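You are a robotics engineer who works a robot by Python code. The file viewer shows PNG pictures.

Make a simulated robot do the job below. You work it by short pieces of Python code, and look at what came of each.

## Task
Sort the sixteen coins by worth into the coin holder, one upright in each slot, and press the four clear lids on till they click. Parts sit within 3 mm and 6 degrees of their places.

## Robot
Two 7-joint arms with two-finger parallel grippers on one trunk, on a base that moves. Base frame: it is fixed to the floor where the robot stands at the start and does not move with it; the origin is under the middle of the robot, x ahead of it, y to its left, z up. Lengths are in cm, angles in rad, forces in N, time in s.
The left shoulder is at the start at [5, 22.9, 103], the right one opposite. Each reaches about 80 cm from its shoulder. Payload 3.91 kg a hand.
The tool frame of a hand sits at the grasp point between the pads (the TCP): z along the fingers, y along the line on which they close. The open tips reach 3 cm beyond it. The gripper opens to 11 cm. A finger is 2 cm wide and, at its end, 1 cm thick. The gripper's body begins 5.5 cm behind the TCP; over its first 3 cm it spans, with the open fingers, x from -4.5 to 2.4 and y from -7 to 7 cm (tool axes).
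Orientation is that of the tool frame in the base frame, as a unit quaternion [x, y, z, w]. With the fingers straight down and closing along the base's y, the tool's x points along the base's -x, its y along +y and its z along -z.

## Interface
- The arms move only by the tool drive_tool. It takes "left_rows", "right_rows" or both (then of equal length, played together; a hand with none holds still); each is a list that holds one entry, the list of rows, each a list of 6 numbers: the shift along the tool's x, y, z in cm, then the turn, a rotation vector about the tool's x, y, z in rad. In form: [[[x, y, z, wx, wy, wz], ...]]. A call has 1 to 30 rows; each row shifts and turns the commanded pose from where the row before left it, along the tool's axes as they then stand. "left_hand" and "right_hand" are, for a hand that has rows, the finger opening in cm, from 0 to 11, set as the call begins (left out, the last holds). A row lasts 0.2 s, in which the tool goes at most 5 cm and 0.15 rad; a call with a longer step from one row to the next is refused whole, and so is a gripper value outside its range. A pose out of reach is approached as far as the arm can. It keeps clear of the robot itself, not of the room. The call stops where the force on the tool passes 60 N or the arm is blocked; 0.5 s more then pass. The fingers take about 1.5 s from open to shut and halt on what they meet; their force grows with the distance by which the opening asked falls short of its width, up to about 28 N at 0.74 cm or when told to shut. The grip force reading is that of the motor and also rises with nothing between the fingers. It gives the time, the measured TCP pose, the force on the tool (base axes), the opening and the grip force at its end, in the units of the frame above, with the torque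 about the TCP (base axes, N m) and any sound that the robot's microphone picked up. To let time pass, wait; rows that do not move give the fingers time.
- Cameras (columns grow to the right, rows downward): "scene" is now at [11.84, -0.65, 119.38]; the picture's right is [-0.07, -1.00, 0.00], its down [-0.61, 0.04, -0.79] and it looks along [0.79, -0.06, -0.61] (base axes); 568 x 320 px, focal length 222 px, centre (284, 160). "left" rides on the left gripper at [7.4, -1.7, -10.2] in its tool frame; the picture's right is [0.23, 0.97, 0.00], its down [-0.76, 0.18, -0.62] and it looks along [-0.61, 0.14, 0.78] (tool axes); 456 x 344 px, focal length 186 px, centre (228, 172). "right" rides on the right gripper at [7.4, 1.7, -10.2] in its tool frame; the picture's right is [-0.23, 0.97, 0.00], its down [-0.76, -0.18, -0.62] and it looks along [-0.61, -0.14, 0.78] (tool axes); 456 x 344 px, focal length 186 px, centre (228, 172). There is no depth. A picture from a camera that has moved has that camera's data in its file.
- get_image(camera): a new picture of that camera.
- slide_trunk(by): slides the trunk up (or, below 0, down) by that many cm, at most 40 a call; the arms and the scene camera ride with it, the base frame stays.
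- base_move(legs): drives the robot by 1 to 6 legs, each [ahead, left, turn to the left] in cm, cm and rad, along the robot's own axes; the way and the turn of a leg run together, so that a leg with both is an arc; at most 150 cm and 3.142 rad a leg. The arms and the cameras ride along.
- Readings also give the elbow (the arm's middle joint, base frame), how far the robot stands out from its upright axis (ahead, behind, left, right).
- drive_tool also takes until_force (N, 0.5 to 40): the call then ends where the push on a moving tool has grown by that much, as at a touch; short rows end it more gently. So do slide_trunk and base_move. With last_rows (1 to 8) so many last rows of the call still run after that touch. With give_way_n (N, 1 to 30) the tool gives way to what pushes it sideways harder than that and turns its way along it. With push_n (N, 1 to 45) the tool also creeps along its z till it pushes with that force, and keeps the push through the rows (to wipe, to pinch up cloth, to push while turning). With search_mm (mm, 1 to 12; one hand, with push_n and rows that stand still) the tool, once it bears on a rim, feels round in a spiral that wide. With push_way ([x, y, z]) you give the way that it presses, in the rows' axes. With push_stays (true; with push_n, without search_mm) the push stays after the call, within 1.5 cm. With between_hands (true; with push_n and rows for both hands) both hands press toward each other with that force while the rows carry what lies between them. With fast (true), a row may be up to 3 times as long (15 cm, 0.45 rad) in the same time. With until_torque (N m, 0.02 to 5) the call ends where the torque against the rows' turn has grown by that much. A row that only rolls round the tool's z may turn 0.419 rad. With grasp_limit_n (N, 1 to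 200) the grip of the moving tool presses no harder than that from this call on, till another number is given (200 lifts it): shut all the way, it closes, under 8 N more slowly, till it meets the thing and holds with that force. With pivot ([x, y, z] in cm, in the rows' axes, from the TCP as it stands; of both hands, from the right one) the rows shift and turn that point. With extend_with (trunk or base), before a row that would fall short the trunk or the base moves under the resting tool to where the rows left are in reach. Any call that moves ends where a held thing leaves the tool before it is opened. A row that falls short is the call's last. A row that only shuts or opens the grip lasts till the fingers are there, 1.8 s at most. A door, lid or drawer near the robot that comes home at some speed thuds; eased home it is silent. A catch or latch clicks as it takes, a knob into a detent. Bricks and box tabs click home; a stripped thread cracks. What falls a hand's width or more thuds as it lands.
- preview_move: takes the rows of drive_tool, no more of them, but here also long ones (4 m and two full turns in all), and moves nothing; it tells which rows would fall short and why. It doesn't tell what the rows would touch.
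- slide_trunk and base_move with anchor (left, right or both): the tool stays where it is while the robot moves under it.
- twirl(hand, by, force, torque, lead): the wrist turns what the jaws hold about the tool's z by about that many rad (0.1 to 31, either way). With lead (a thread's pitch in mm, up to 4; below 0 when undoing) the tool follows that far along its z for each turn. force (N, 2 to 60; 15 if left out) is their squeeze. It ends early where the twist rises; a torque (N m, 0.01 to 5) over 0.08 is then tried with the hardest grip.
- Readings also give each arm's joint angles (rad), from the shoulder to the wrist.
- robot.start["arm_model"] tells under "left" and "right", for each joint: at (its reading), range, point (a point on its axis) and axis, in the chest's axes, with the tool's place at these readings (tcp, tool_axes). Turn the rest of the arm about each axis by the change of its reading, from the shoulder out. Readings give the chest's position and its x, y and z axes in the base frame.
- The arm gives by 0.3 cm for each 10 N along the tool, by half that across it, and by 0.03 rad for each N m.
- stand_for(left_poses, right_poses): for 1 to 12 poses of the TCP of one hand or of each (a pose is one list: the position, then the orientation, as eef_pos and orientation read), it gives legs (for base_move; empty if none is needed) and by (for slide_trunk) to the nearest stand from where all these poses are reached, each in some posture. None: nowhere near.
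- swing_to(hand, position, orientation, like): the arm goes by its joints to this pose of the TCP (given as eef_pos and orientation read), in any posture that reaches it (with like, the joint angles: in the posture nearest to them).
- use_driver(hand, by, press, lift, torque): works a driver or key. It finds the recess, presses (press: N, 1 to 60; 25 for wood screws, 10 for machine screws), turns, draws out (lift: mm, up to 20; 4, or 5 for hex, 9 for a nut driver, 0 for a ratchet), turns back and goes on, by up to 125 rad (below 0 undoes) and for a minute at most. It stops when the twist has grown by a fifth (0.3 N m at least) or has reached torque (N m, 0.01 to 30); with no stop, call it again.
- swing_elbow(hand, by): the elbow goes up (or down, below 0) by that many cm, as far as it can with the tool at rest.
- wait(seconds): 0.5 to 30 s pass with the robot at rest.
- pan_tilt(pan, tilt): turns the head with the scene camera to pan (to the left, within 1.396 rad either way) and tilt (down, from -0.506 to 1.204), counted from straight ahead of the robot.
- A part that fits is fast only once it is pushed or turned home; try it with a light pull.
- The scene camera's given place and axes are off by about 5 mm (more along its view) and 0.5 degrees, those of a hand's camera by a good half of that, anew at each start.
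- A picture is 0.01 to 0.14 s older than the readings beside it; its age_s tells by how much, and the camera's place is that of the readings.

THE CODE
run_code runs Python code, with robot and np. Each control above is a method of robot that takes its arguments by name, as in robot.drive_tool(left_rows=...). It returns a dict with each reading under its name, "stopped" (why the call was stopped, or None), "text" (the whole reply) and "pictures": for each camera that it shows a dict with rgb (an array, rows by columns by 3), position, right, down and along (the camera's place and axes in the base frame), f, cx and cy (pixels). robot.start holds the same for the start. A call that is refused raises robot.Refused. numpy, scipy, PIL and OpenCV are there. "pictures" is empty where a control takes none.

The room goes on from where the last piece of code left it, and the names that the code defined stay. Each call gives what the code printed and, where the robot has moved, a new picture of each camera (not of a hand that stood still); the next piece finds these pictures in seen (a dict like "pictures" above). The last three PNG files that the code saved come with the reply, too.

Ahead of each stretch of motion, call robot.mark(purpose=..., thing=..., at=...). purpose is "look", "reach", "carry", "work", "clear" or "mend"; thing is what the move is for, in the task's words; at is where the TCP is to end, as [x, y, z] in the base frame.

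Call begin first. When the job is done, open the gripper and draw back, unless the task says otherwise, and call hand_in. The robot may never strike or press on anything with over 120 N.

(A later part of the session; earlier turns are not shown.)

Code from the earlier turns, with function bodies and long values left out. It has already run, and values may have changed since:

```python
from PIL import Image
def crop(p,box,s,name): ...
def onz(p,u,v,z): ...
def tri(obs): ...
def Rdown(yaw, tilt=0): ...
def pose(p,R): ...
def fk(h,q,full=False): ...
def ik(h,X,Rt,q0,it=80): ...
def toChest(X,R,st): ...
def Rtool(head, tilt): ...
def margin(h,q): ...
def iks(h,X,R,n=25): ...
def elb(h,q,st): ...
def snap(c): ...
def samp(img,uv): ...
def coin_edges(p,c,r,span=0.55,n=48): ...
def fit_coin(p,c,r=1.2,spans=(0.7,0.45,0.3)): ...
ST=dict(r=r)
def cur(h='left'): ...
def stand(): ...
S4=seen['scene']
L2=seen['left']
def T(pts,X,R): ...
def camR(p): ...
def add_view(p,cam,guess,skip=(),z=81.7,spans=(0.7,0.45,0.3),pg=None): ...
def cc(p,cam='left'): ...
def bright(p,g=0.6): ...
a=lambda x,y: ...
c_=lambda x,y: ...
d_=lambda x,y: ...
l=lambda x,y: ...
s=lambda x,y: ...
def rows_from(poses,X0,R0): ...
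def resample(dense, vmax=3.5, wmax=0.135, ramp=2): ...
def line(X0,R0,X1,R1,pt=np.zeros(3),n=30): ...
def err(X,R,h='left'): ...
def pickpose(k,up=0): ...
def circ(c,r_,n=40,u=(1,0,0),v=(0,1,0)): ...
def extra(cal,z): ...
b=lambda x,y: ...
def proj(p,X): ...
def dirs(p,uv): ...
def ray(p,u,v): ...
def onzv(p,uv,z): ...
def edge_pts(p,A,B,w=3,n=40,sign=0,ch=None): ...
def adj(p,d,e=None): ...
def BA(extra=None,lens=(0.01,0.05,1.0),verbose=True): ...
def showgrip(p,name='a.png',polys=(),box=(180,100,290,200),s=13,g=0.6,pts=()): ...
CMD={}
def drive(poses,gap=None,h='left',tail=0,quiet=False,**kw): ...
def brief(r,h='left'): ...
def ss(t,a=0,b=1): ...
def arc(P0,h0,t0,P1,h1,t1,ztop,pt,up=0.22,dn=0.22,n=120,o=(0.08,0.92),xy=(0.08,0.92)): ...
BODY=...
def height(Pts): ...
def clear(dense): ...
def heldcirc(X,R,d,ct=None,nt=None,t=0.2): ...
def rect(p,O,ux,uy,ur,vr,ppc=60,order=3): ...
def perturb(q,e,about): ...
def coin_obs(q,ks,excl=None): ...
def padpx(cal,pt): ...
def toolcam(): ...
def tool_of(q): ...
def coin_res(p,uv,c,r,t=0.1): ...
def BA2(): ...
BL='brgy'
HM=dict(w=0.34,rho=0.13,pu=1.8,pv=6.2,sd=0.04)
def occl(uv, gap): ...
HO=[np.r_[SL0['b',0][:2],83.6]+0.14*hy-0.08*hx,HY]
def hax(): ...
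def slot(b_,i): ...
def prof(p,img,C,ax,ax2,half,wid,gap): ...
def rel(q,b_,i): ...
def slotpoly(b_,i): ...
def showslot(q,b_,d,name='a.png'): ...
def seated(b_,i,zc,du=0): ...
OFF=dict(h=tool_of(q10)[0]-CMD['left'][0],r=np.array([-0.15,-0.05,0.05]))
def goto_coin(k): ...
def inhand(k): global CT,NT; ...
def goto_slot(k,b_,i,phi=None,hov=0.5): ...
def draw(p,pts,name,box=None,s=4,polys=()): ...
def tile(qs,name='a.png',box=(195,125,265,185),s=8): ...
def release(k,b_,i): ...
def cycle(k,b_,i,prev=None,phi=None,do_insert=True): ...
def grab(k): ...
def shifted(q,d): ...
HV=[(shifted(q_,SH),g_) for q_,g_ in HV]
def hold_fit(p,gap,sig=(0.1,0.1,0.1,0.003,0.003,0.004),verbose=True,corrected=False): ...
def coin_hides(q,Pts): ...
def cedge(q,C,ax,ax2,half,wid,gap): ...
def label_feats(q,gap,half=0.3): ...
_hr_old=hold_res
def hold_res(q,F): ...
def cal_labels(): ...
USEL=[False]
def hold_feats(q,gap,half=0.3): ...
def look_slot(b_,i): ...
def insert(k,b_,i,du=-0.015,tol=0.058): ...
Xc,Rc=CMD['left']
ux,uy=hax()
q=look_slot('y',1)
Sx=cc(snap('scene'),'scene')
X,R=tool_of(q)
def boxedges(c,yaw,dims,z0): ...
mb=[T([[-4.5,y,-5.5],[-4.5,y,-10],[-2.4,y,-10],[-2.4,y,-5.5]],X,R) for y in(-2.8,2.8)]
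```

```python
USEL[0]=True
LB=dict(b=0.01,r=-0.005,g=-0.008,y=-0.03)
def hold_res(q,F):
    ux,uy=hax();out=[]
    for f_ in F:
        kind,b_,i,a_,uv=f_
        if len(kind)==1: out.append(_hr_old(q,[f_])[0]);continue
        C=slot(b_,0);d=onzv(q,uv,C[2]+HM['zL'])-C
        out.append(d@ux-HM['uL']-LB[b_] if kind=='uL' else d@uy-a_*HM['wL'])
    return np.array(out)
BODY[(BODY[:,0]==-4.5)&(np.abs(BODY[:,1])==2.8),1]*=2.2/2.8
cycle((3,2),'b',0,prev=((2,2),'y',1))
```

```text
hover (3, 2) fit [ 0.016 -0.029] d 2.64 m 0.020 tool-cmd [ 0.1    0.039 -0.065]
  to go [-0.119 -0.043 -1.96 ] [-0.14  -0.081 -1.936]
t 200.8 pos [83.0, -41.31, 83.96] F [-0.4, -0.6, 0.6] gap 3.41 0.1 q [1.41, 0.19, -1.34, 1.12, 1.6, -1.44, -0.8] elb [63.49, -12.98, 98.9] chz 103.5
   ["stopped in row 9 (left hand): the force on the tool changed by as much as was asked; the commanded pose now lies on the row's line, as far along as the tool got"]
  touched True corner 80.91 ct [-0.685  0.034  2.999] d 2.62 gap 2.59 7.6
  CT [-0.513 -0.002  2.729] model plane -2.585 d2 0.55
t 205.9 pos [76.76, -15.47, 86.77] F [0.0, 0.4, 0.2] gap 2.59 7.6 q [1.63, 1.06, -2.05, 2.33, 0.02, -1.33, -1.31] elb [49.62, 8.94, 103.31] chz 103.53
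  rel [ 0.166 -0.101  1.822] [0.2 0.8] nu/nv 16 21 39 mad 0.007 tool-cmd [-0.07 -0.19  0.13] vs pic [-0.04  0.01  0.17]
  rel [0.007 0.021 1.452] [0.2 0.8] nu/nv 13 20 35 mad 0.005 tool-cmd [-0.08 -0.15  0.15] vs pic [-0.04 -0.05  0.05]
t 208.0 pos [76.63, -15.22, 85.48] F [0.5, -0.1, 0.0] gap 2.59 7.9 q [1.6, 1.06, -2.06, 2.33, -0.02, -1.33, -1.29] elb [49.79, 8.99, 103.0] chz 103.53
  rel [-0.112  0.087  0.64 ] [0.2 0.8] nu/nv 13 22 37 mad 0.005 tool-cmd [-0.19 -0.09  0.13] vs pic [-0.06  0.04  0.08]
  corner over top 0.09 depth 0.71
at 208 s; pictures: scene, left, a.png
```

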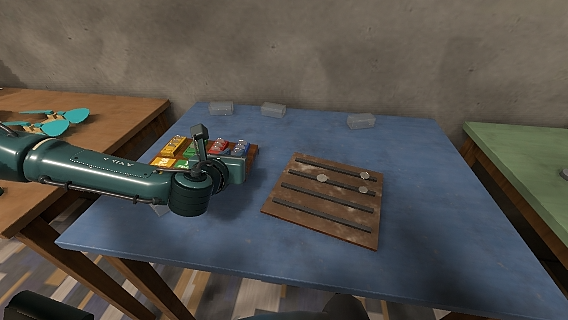

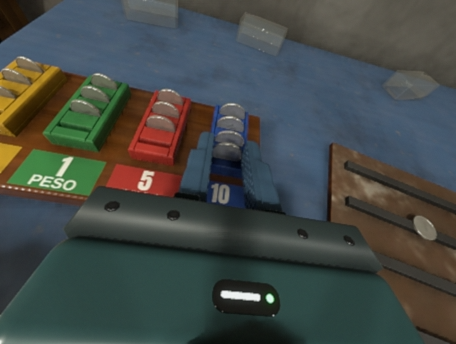

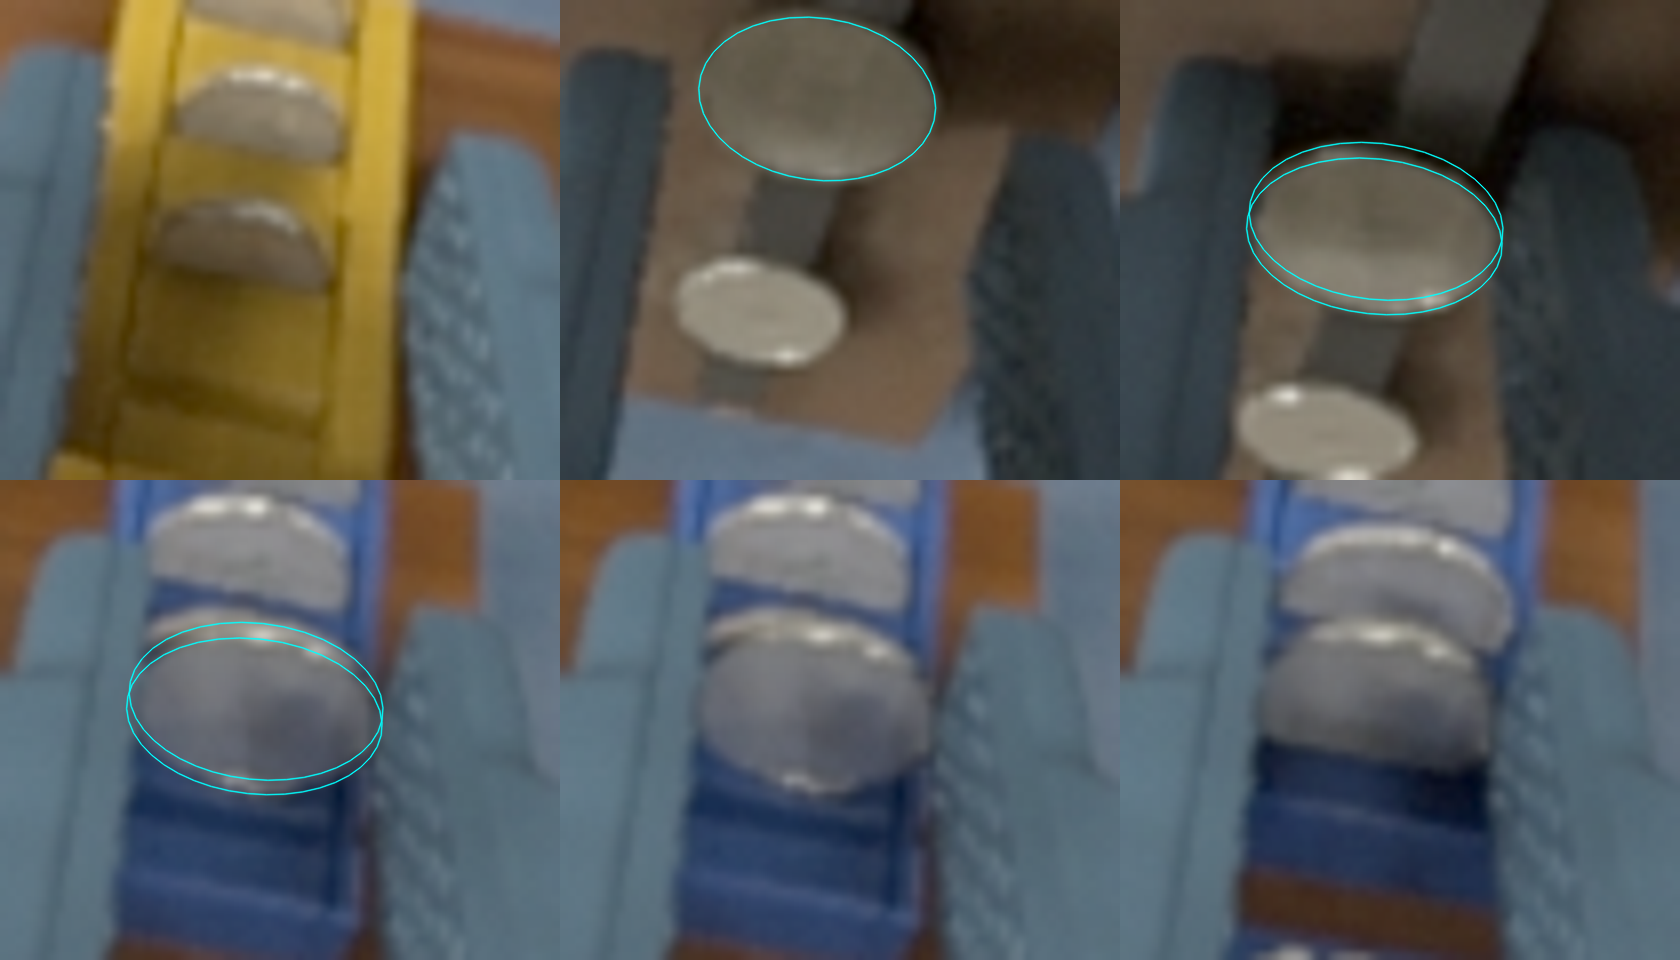

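```python
cycle((2,1),'r',0,prev=((3,2),'b',0))
```

```text
hover (2, 1) fit [-0.026  0.114] d 2.46 m 0.027 tool-cmd [-0.098  0.044  0.078]
  to go [ 0.059  0.017 -2.063] [ 0.068  0.076 -2.103]
t 215.1 pos [79.1, -35.62, 84.15] F [-0.4, 0.7, 1.0] gap 3.4 0.2 q [1.4, 0.44, -1.36, 1.46, 1.63, -1.42, -0.7] elb [61.74, -5.73, 98.38] chz 103.13
   ["stopped in row 9 (left hand): the force on the tool changed by as much as was asked; the commanded pose now lies on the row's line, as far along as the tool got"]
  touched True corner 80.89 ct [-0.647  0.038  2.968] d 2.41 gap 2.4 7.8
  CT [-0.484  0.003  2.713] model plane -2.566 d2 0.58
t 220.5 pos [75.77, -9.05, 86.36] F [-0.6, 0.1, -0.8] gap 2.4 7.7 q [1.52, 1.33, -1.95, 2.34, -0.04, -1.11, -1.42] elb [42.46, 12.71, 101.99] chz 103.37
  rel [-0.141  0.1    1.278] [0.2 0.8] nu/nv 13 18 32 mad 0.007 tool-cmd [-0.32 -0.05 -0.3 ] vs pic [ 0.1 -0.   0. ]
  rel [-0.017  0.006  1.366] [0.2 0.8] nu/nv 13 21 34 mad 0.009 tool-cmd [-0.29 -0.06 -0.21] vs pic [ 0.   -0.04  0.07]
t 222.4 pos [75.91, -9.31, 85.75] F [-0.3, -0.1, -1.2] gap 2.4 8.0 q [1.51, 1.31, -1.95, 2.33, -0.06, -1.11, -1.4] elb [42.89, 12.36, 102.09] chz 103.36
  rel [-0.014 -0.068  0.739] [0.1 0.7] nu/nv 15 20 36 mad 0.006 tool-cmd [-0.27 -0.13 -0.17] vs pic [ 0.   -0.03 -0.01]
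  corner over top 0.16 depth 0.51
at 222 s; pictures: scene, left, a.png
```

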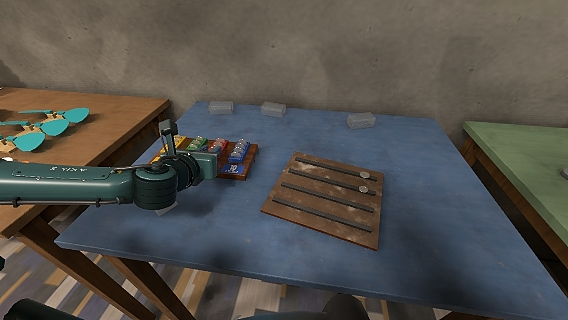

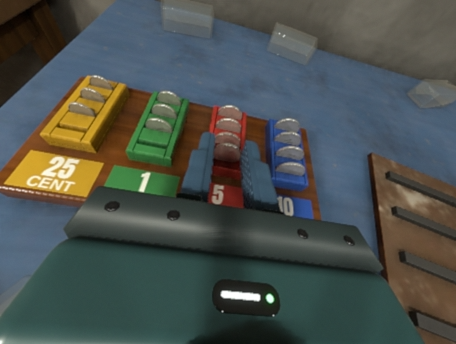

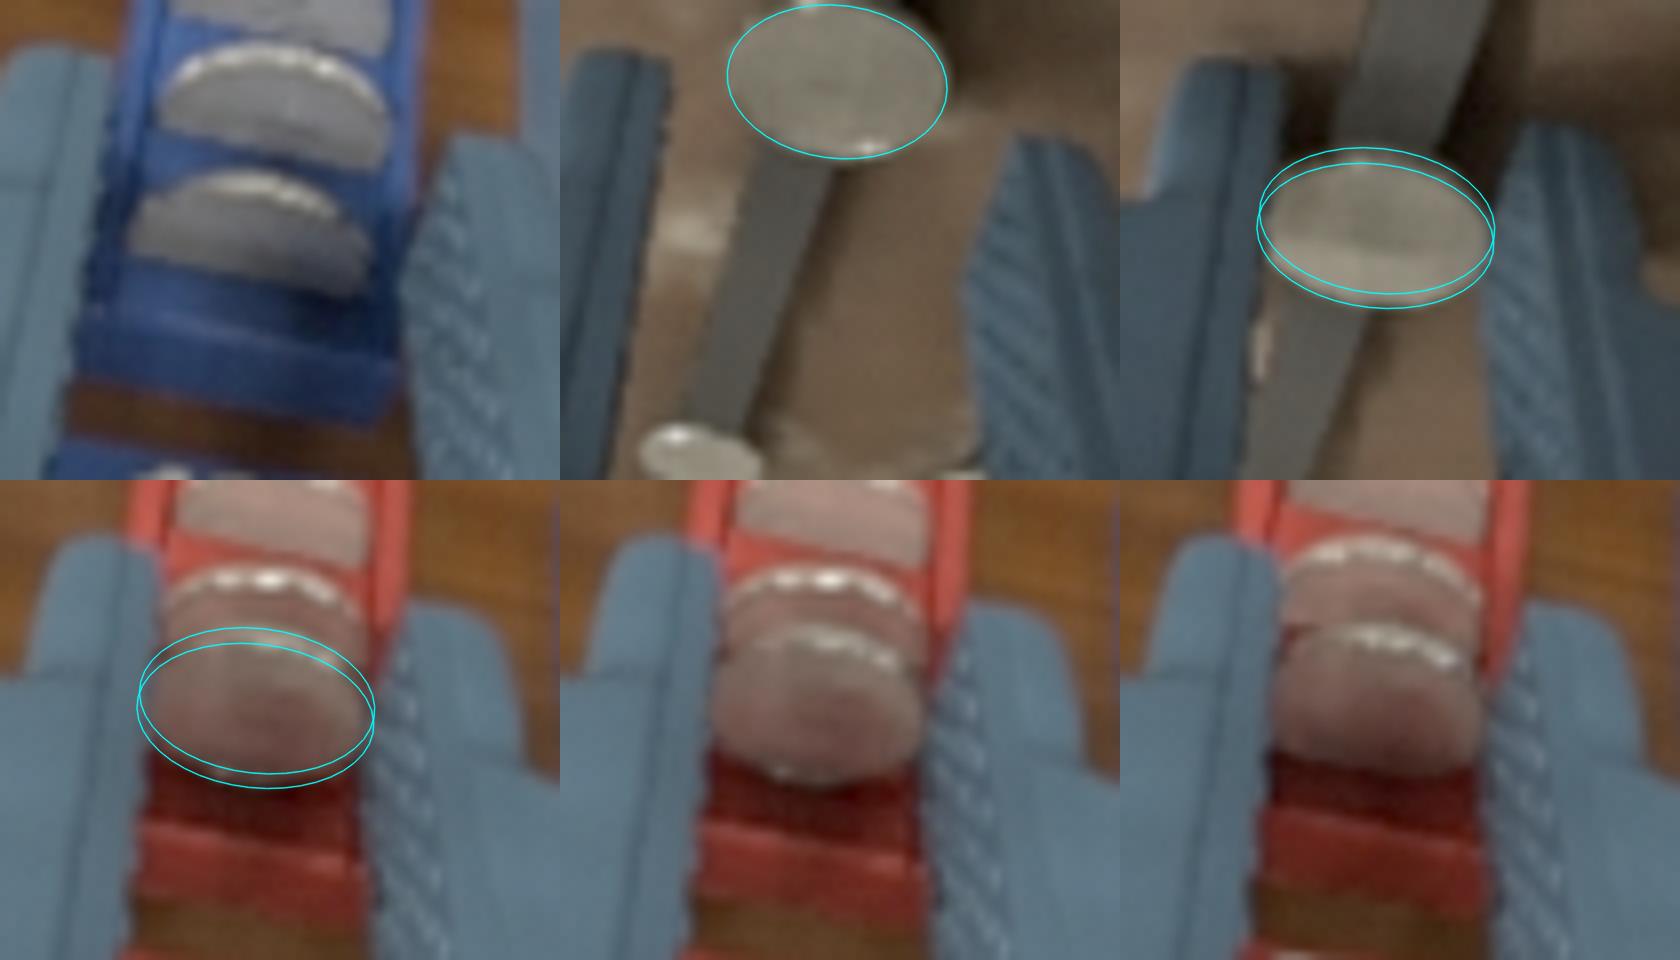

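```python
CMD['left']=(CMD['left'][0]-[0,0,0.18],CMD['left'][1]);OFF['h'][2]=0.07
_grab=grab
def grab(k):
    out=_grab(k)
    if ST['grab'][2]: CMD['left']=(np.r_[CMD['left'][0][:2],83.965],CMD['left'][1])
    return out
cycle((3,3),'g',0,prev=((2,1),'r',0))
```

```text
hover (3, 3) fit [ 0.156 -0.103] d 2.20 m 0.019 tool-cmd [0.055 0.012 0.114]
  to go [ 0.038 -0.031 -2.059] [ 0.071 -0.096 -2.097]
t 229.3 pos [82.87, -45.99, 83.99] F [0.5, 0.8, 1.0] gap 3.43 0.1 q [1.44, 0.06, -1.35, 1.02, 1.59, -1.43, -0.77] elb [64.08, -16.76, 99.07] chz 102.96
   ["stopped in row 8 (left hand): the force on the tool changed by as much as was asked; the commanded pose now lies on the row's line, as far along as the tool got"]
  touched True corner 80.89 ct [-0.548  0.023  2.929] d 2.22 gap 2.19 7.7
  CT [-0.394 -0.01   2.686] model plane -2.566 d2 0.68
t 235.2 pos [75.22, -3.11, 86.5] F [0.1, 0.2, 0.2] gap 2.19 8.3 q [1.51, 1.53, -1.9, 2.29, -0.04, -0.87, -1.49] elb [35.99, 13.61, 102.37] chz 103.01
  rel [-0.085 -0.031  1.682] [0.2 0.8] nu/nv 11 18 30 mad 0.006 tool-cmd [-0.29 -0.15  0.13] vs pic [ 0.06 -0.05 -0.03]
  rel [-0.04  -0.017  1.151] [0.1 0.7] nu/nv 12 19 32 mad 0.006 tool-cmd [-0.29 -0.16  0.05] vs pic [ 0.06 -0.09 -0.03]
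t 237.0 pos [75.22, -3.09, 85.64] F [0.0, 0.5, 0.5] gap 2.19 8.3 q [1.49, 1.52, -1.92, 2.28, -0.08, -0.86, -1.46] elb [36.36, 13.46, 102.06] chz 103.01
  rel [0.042 0.04  0.787] [0.2 0.8] nu/nv 12 19 32 mad 0.007 tool-cmd [-0.22 -0.1   0.05] vs pic [ 0.01  0.05 -0.  ]
  corner over top 0.11 depth 0.36
at 237 s; pictures: scene, left, a.png
```

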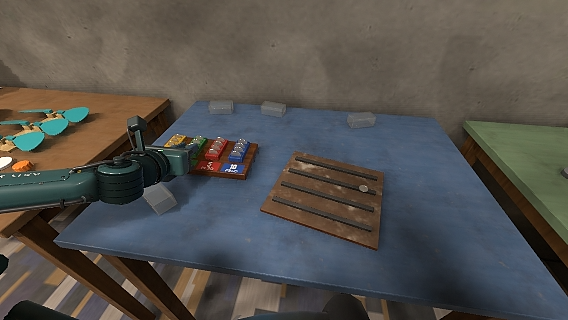

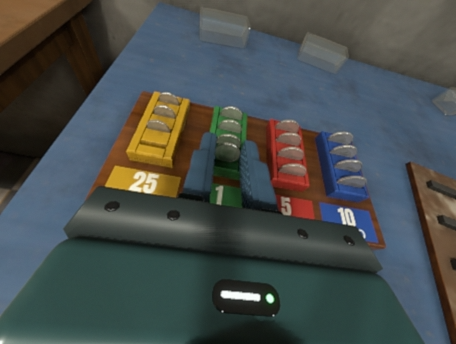

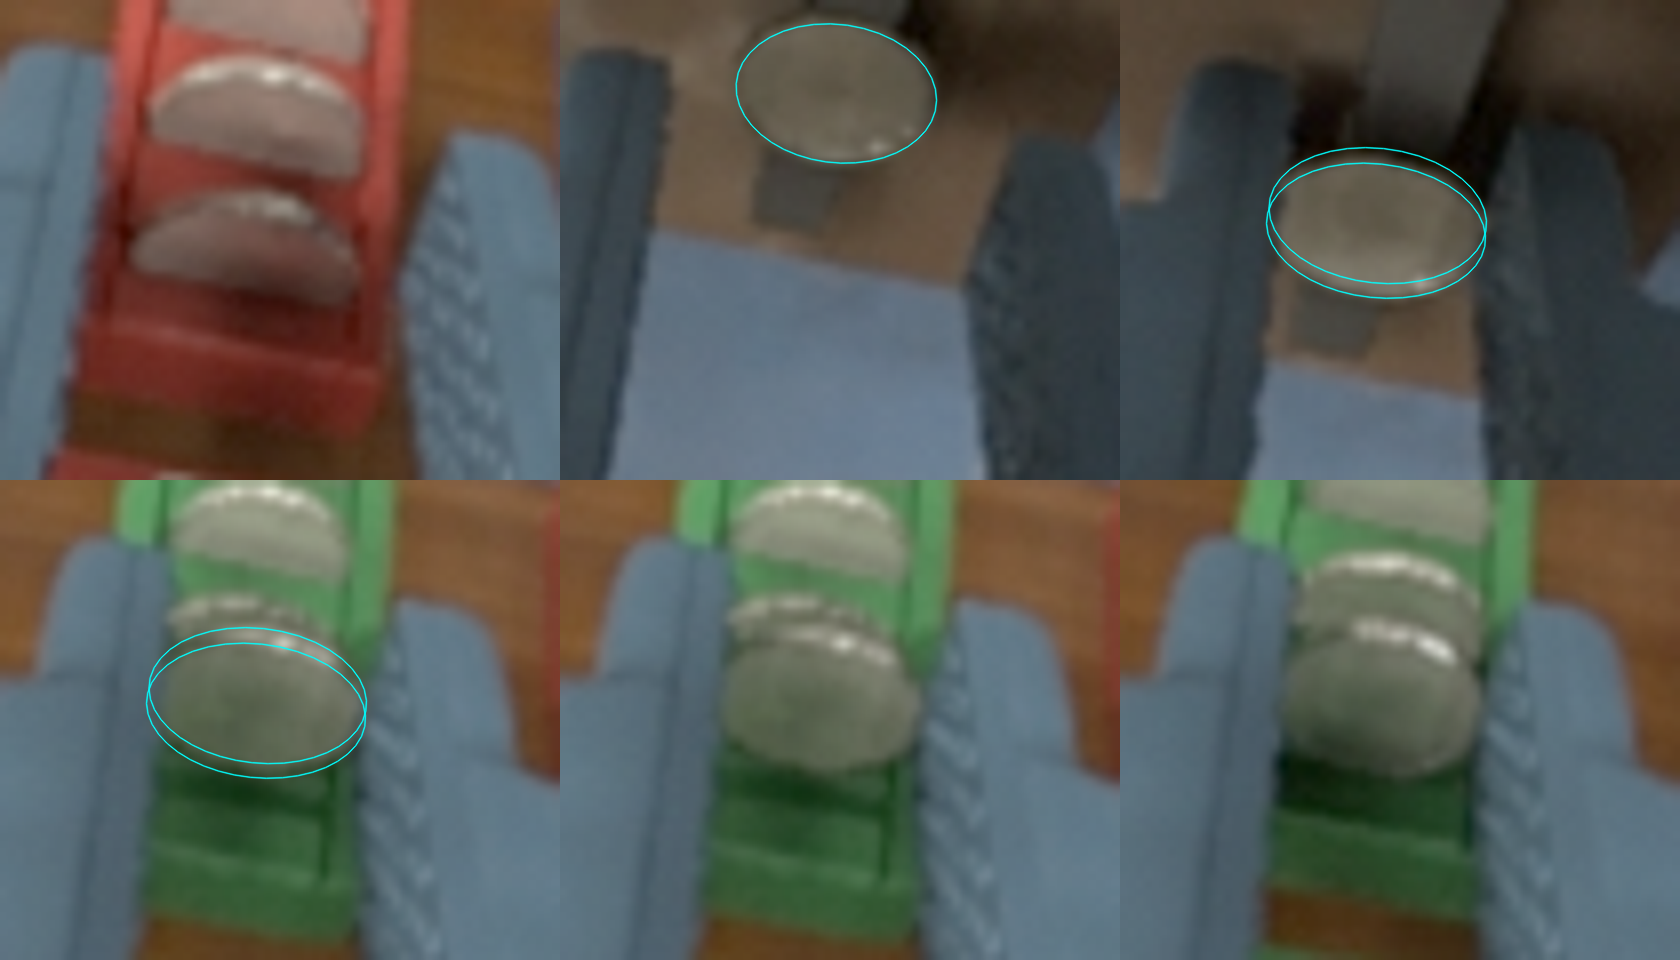

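```python
q0_=ST['sl'][0]
Xc,Rc=CMD['left'];ux,uy=hax()
r=drive([(Xc+[0,0,-0.1]-ux*0.08,Rc)],until_force=2.5,tail=1);q=look_slot('g',0)
tile([(q0_,[slotpoly('g',0)]),(q,[slotpoly('g',0)]),(q,[])],box=(205,132,253,178),s=12)
```

```text
t 237.6 pos [75.18, -3.05, 85.63] F [0.1, 0.5, -0.3] gap 2.19 8.4 q [1.49, 1.52, -1.92, 2.28, -0.08, -0.86, -1.45] elb [36.08, 13.59, 101.98] chz 103.01
  rel [-0.024  0.016  0.714] [0.2 0.7] nu/nv 12 23 35 mad 0.006 tool-cmd [-0.21 -0.13  0.08] vs pic [-0.1   0.04 -0.02]
at 238 s; pictures: scene, a.png
```

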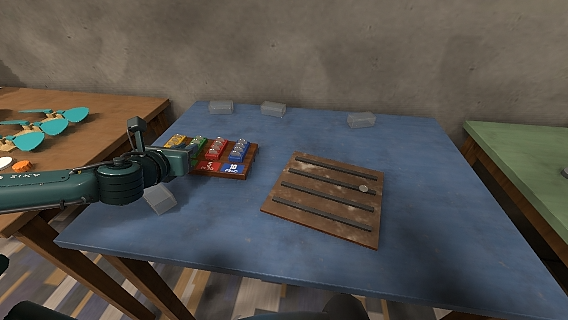

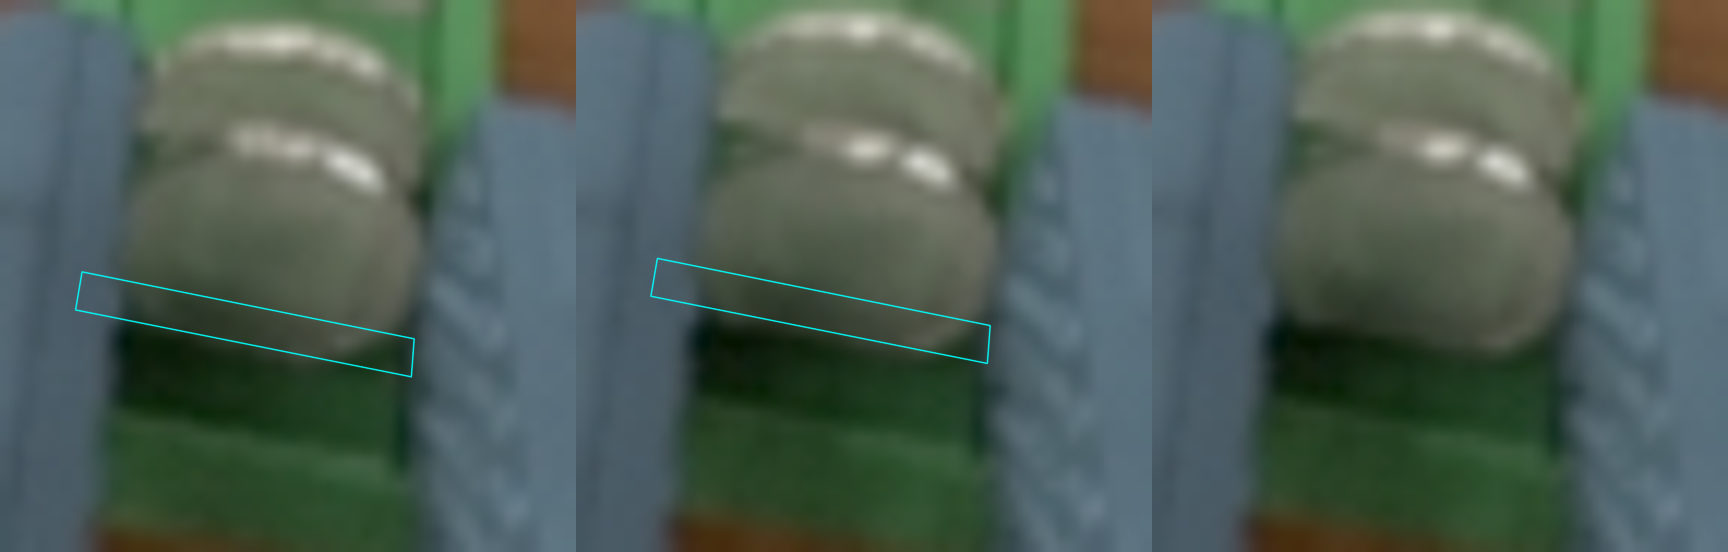

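```python
Sa=snap('scene')
cycle((2,3),'y',0,prev=((3,3),'g',0))
Sb=snap('scene')
bx=boxedges(np.array([63.15,-3.35]),np.arctan2(0.898,0.44),(8.1,4.1,3.3),80.1)
Image.fromarray(np.hstack([draw(bright(cc(S_,'scene'),0.7),[],None,(120,150,200,225),10,polys=bx) for S_ in(Sa,Sb)])).save('b.png')
```

```text
hover (2, 3) fit [0.05  0.033] d 1.97 m 0.022 tool-cmd [0.008 0.076 0.012]
  to go [ 0.037 -0.02  -1.976] [ 0.055 -0.015 -1.964]
t 245.2 pos [77.94, -45.54, 84.06] F [1.2, -0.4, 0.0] gap 3.36 0.1 q [1.43, 0.19, -1.4, 1.33, 1.6, -1.38, -0.58] elb [63.81, -13.01, 99.29] chz 103.01
   ["stopped in row 8 (left hand): the force on the tool changed by as much as was asked; the commanded pose now lies on the row's line, as far along as the tool got"]
  touched True corner 80.88 ct [-0.529  0.024  2.914] d 1.87 gap 1.92 7.3
  CT [-0.402 -0.003  2.713] model plane -2.555 d2 0.66
t 251.0 pos [74.4, 2.97, 86.17] F [-0.5, -0.5, -1.0] gap 1.91 8.4 q [1.56, 1.69, -1.94, 2.2, -0.03, -0.62, -1.55] elb [31.17, 13.55, 102.03] chz 102.95
  rel [-0.054 -0.154  1.257] [-0.2  0.7] nu/nv 11 19 32 mad 0.009 tool-cmd [-0.27 -0.28 -0.15] vs pic [-0.04  0.05  0.08]
  rel [0.009 0.123 1.189] [-0.1  0.7] nu/nv 10 20 30 mad 0.005 tool-cmd [-0.25 -0.13 -0.04] vs pic [-0.07 -0.06  0.05]
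t 252.7 pos [74.36, 3.09, 85.67] F [-0.7, -0.3, 0.3] gap 1.91 8.4 q [1.56, 1.69, -1.95, 2.19, -0.06, -0.61, -1.52] elb [31.11, 13.81, 102.27] chz 102.95
  rel [-0.109  0.083  0.784] [-0.1  0.7] nu/nv 10 23 33 mad 0.006 tool-cmd [-0.35 -0.12  0.02] vs pic [ 0.08 -0.    0.04]
  corner over top 0.12 depth 0.22
at 253 s; pictures: scene, left, a.png, b.png
```

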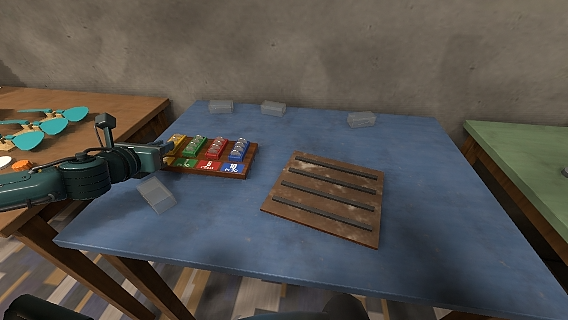

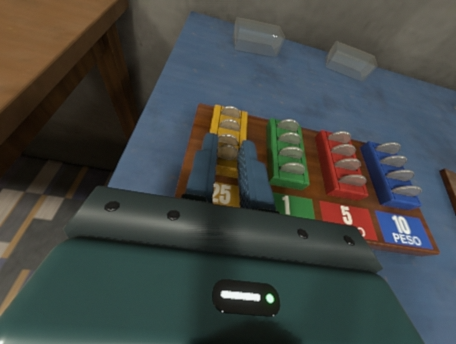

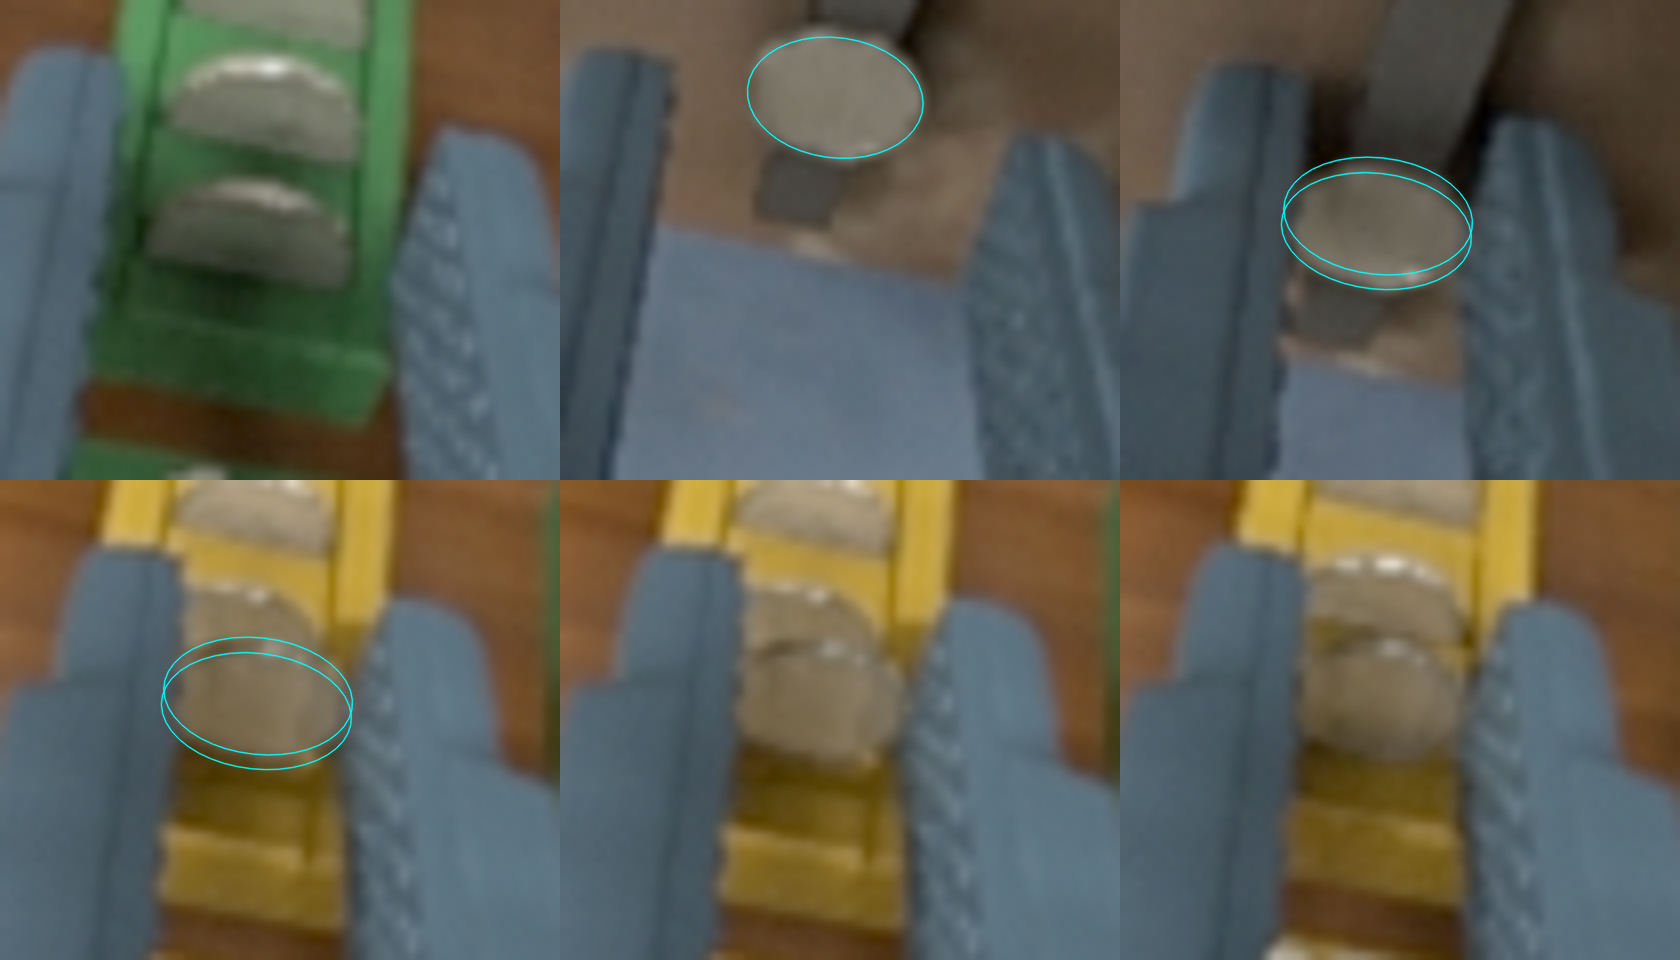

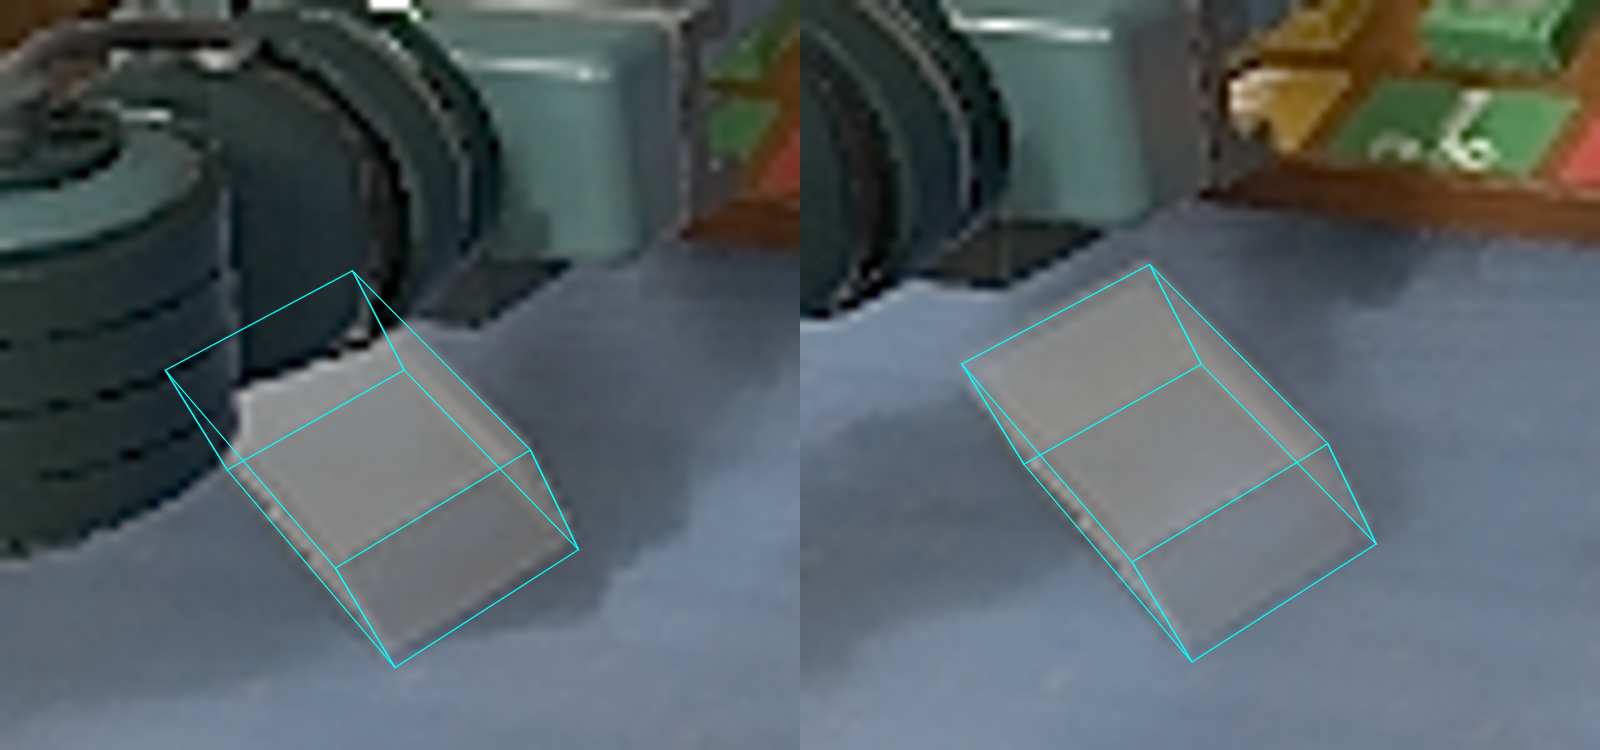

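```python
q0_=ST['sl'][0]
Xc,Rc=CMD['left'];ux,uy=hax()
r=drive([(Xc+[0,0,-z]+ux*0.05-uy*0.05,Rc) for z in(0.08,0.16)],until_force=2.5,tail=1);q=look_slot('y',0)
print((T([-1,0,3],*tool_of(q))[2]-HO[0][2]).round(2))
tile([(q0_,[slotpoly('y',0)]),(q,[slotpoly('y',0)]),(q,[])],box=(205,132,253,178),s=12)
```

```text
t 253.5 pos [74.45, 3.17, 85.65] F [-0.1, 1.4, 2.1] gap 1.91 8.5 q [1.56, 1.68, -1.96, 2.19, -0.07, -0.62, -1.51] elb [31.48, 13.72, 102.33] chz 102.96
  rel [-0.018 -0.01   0.68 ] [-0.1  0.6] nu/nv 10 22 32 mad 0.008 tool-cmd [-0.3  -0.15  0.08] vs pic [0.05 0.01 0.07]
0.02
at 254 s; pictures: scene, a.png
```

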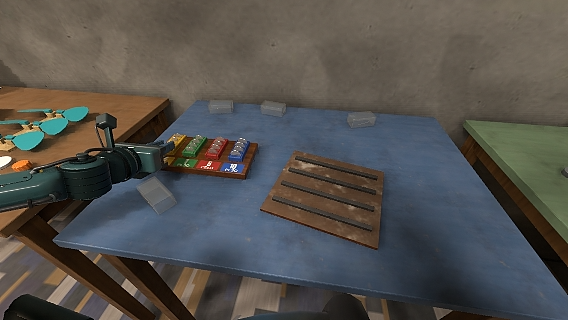

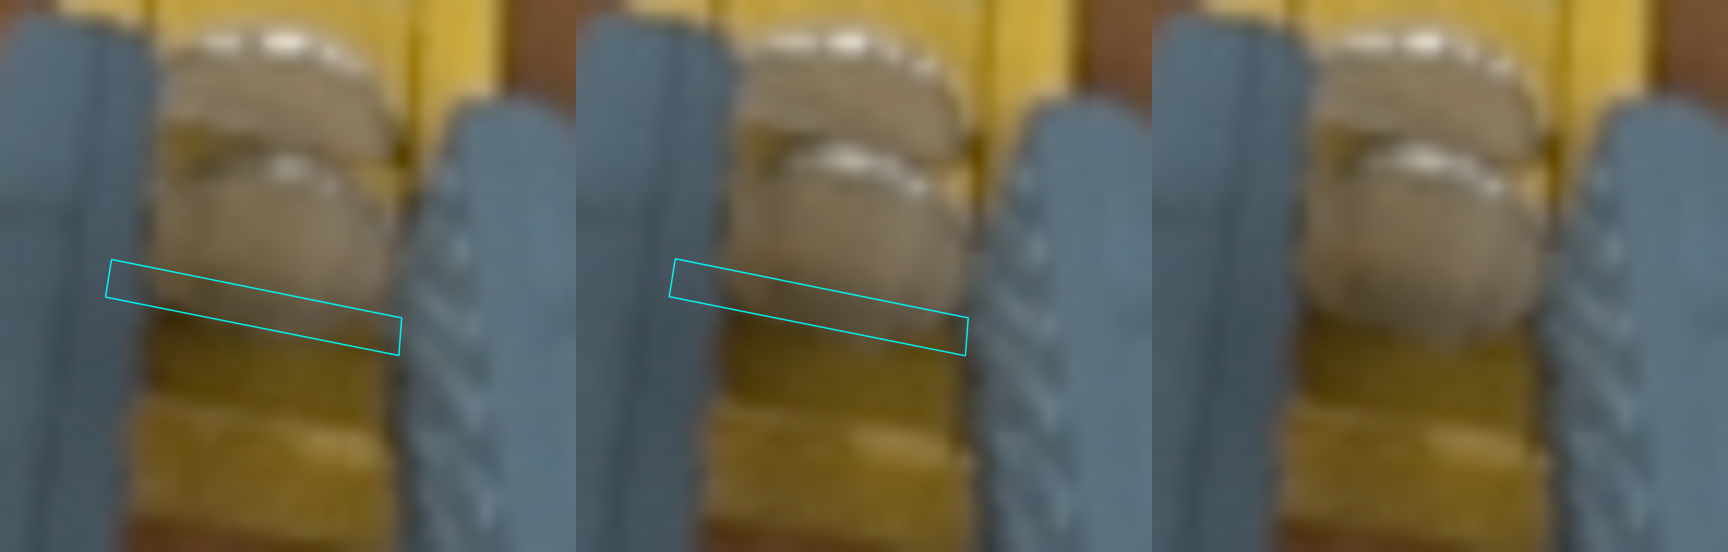

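```python
p=release((2,3),'y',0)
Lf=snap('left');qf,F,rs=hold_fit(Lf,ST['r']['left_finger_gap'])
draw(bright(qf,0.7),[],'a.png',(180,90,450,220),7,polys=[c_ for b_ in BL for i in range(4) for c_ in [[p_ for p_ in seated(b_,i,0.03)[1] if p_[2]>HO[0][2]]]])
draw(bright(qf,0.7),[],'b.png',(180,90,450,220),7)
```

```text
holder fit: n 34 inl 33 mad 0.006 e [-0.023  0.06  -0.086] [0.08 0.25 0.1 ]
at 254 s; pictures: scene, left, a.png, b.png
```

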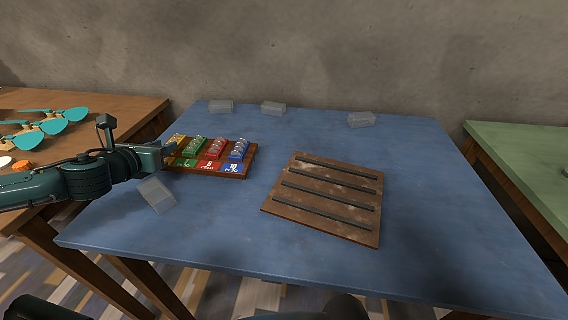

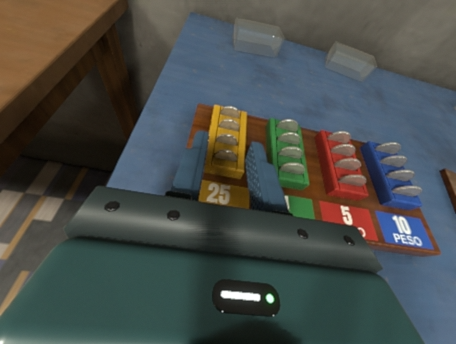

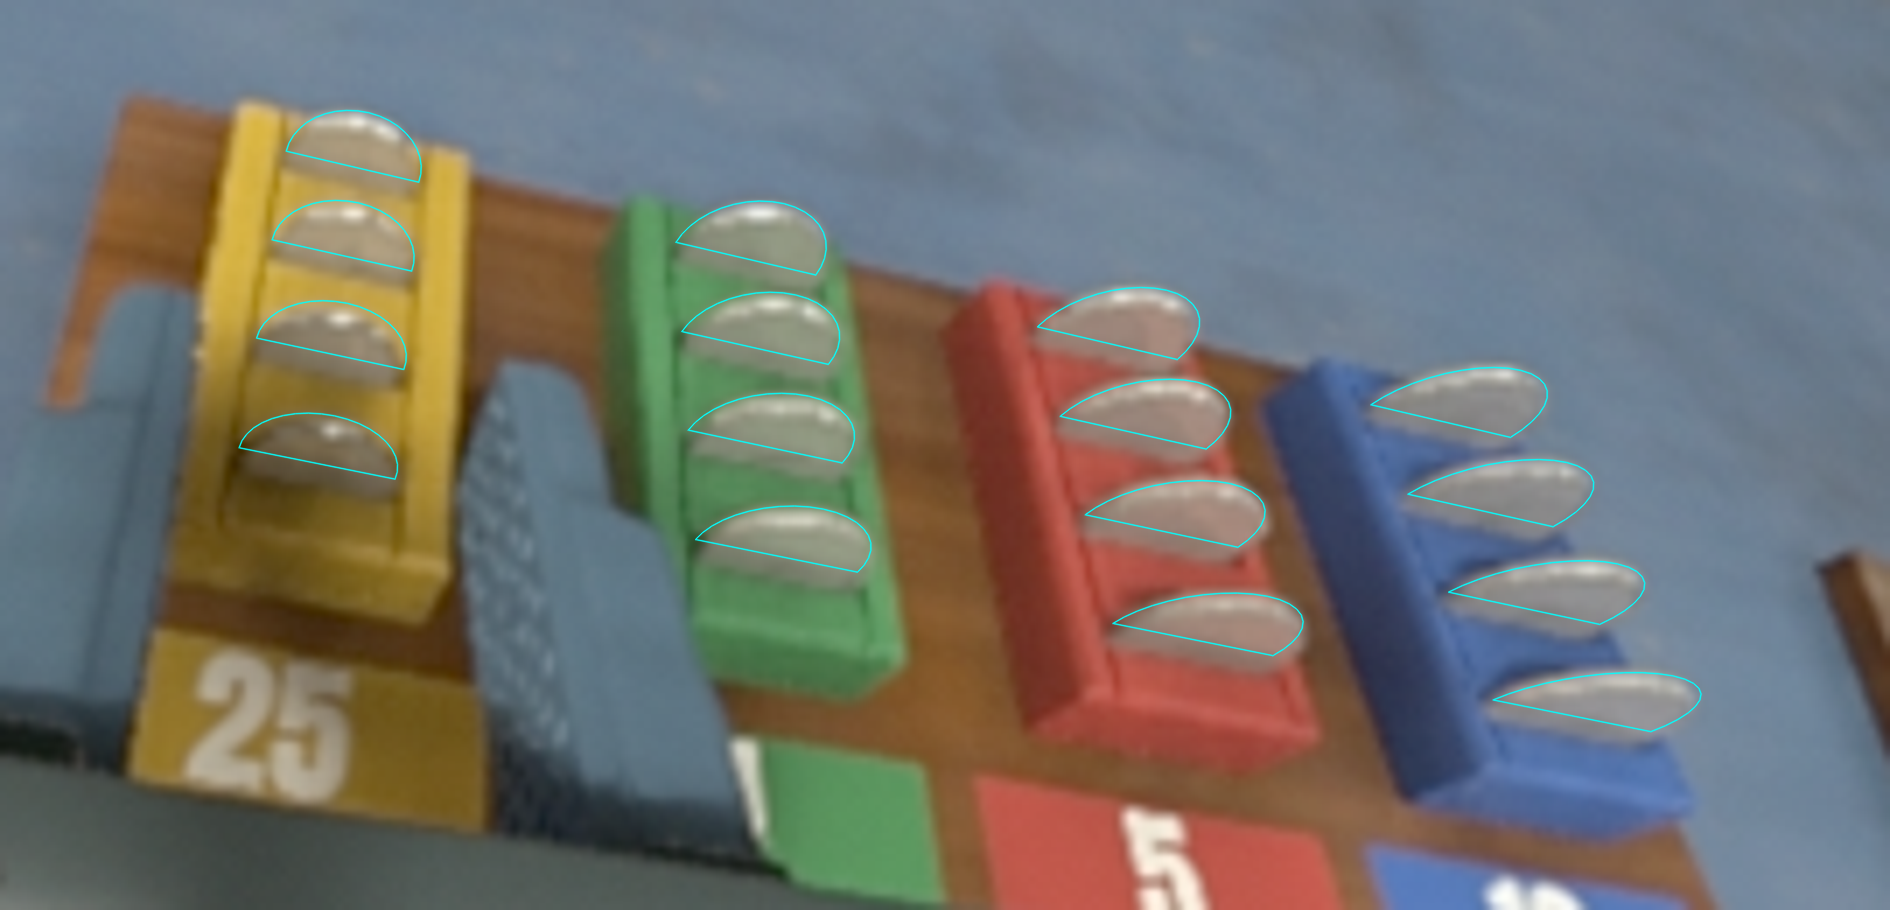

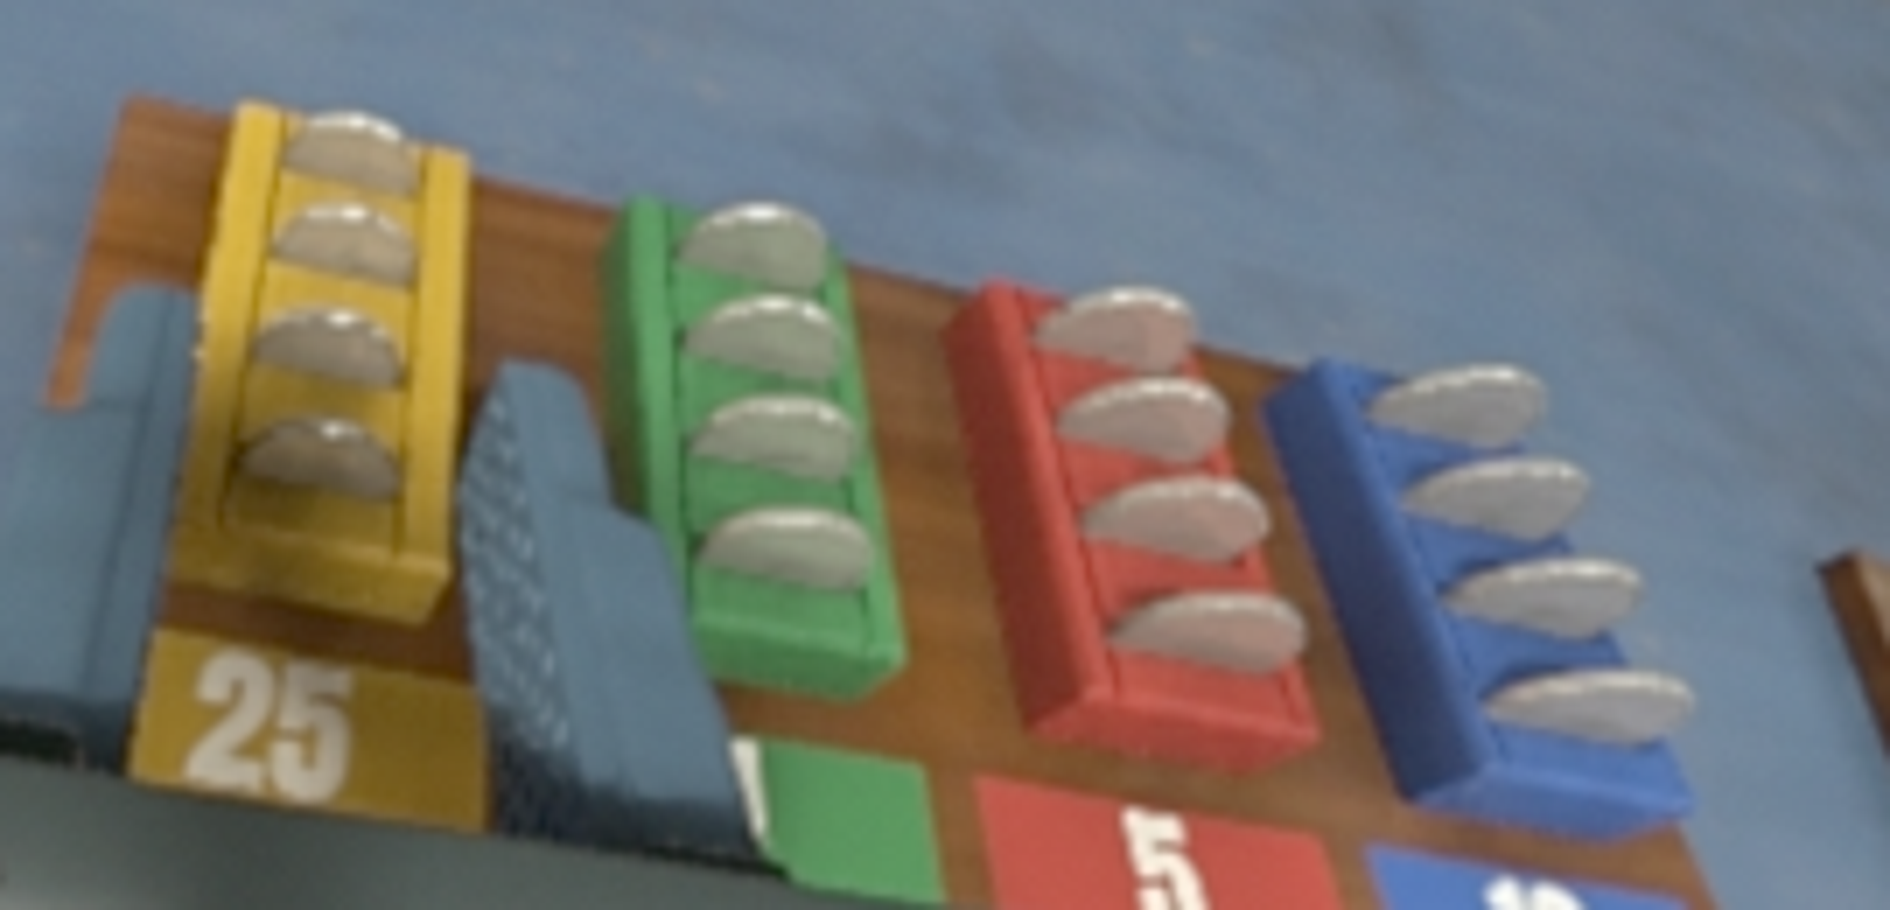

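```python
LID={'A':[63.15,-3.35,np.arctan2(0.898,0.44)],'B':[106,3.2,1.6],'C':[108.4,-15.6,1.3],'D':[109.3,-46,2.0]}
def lidcrop(q,c,half=32,s=8,polys=(),g=0.7):
    uv=proj(q,np.r_[c[:2],81.7]);x,y=int(uv[0]),int(uv[1])
    return draw(bright(q,g),[],None,(x-half,y-int(half*0.75),x+half,y+int(half*0.75)),s,polys=polys)
vb=[v[0] for v in HV]
rowsI=[]
for n_ in 'BCD':
    c=np.array(LID[n_])
    views=[qf if n_!='D' else HV[0][0],HV[0][0] if n_!='D' else cc(L2),cc(Sb,'scene')]
    rowsI.append(np.hstack([lidcrop(v,c,40 if j<2 else 20,7 if j<2 else 14) for j,v in enumerate(views)]))
Image.fromarray(np.vstack(rowsI)).save('a.png')
```

```text
at 254 s; pictures: a.png
```

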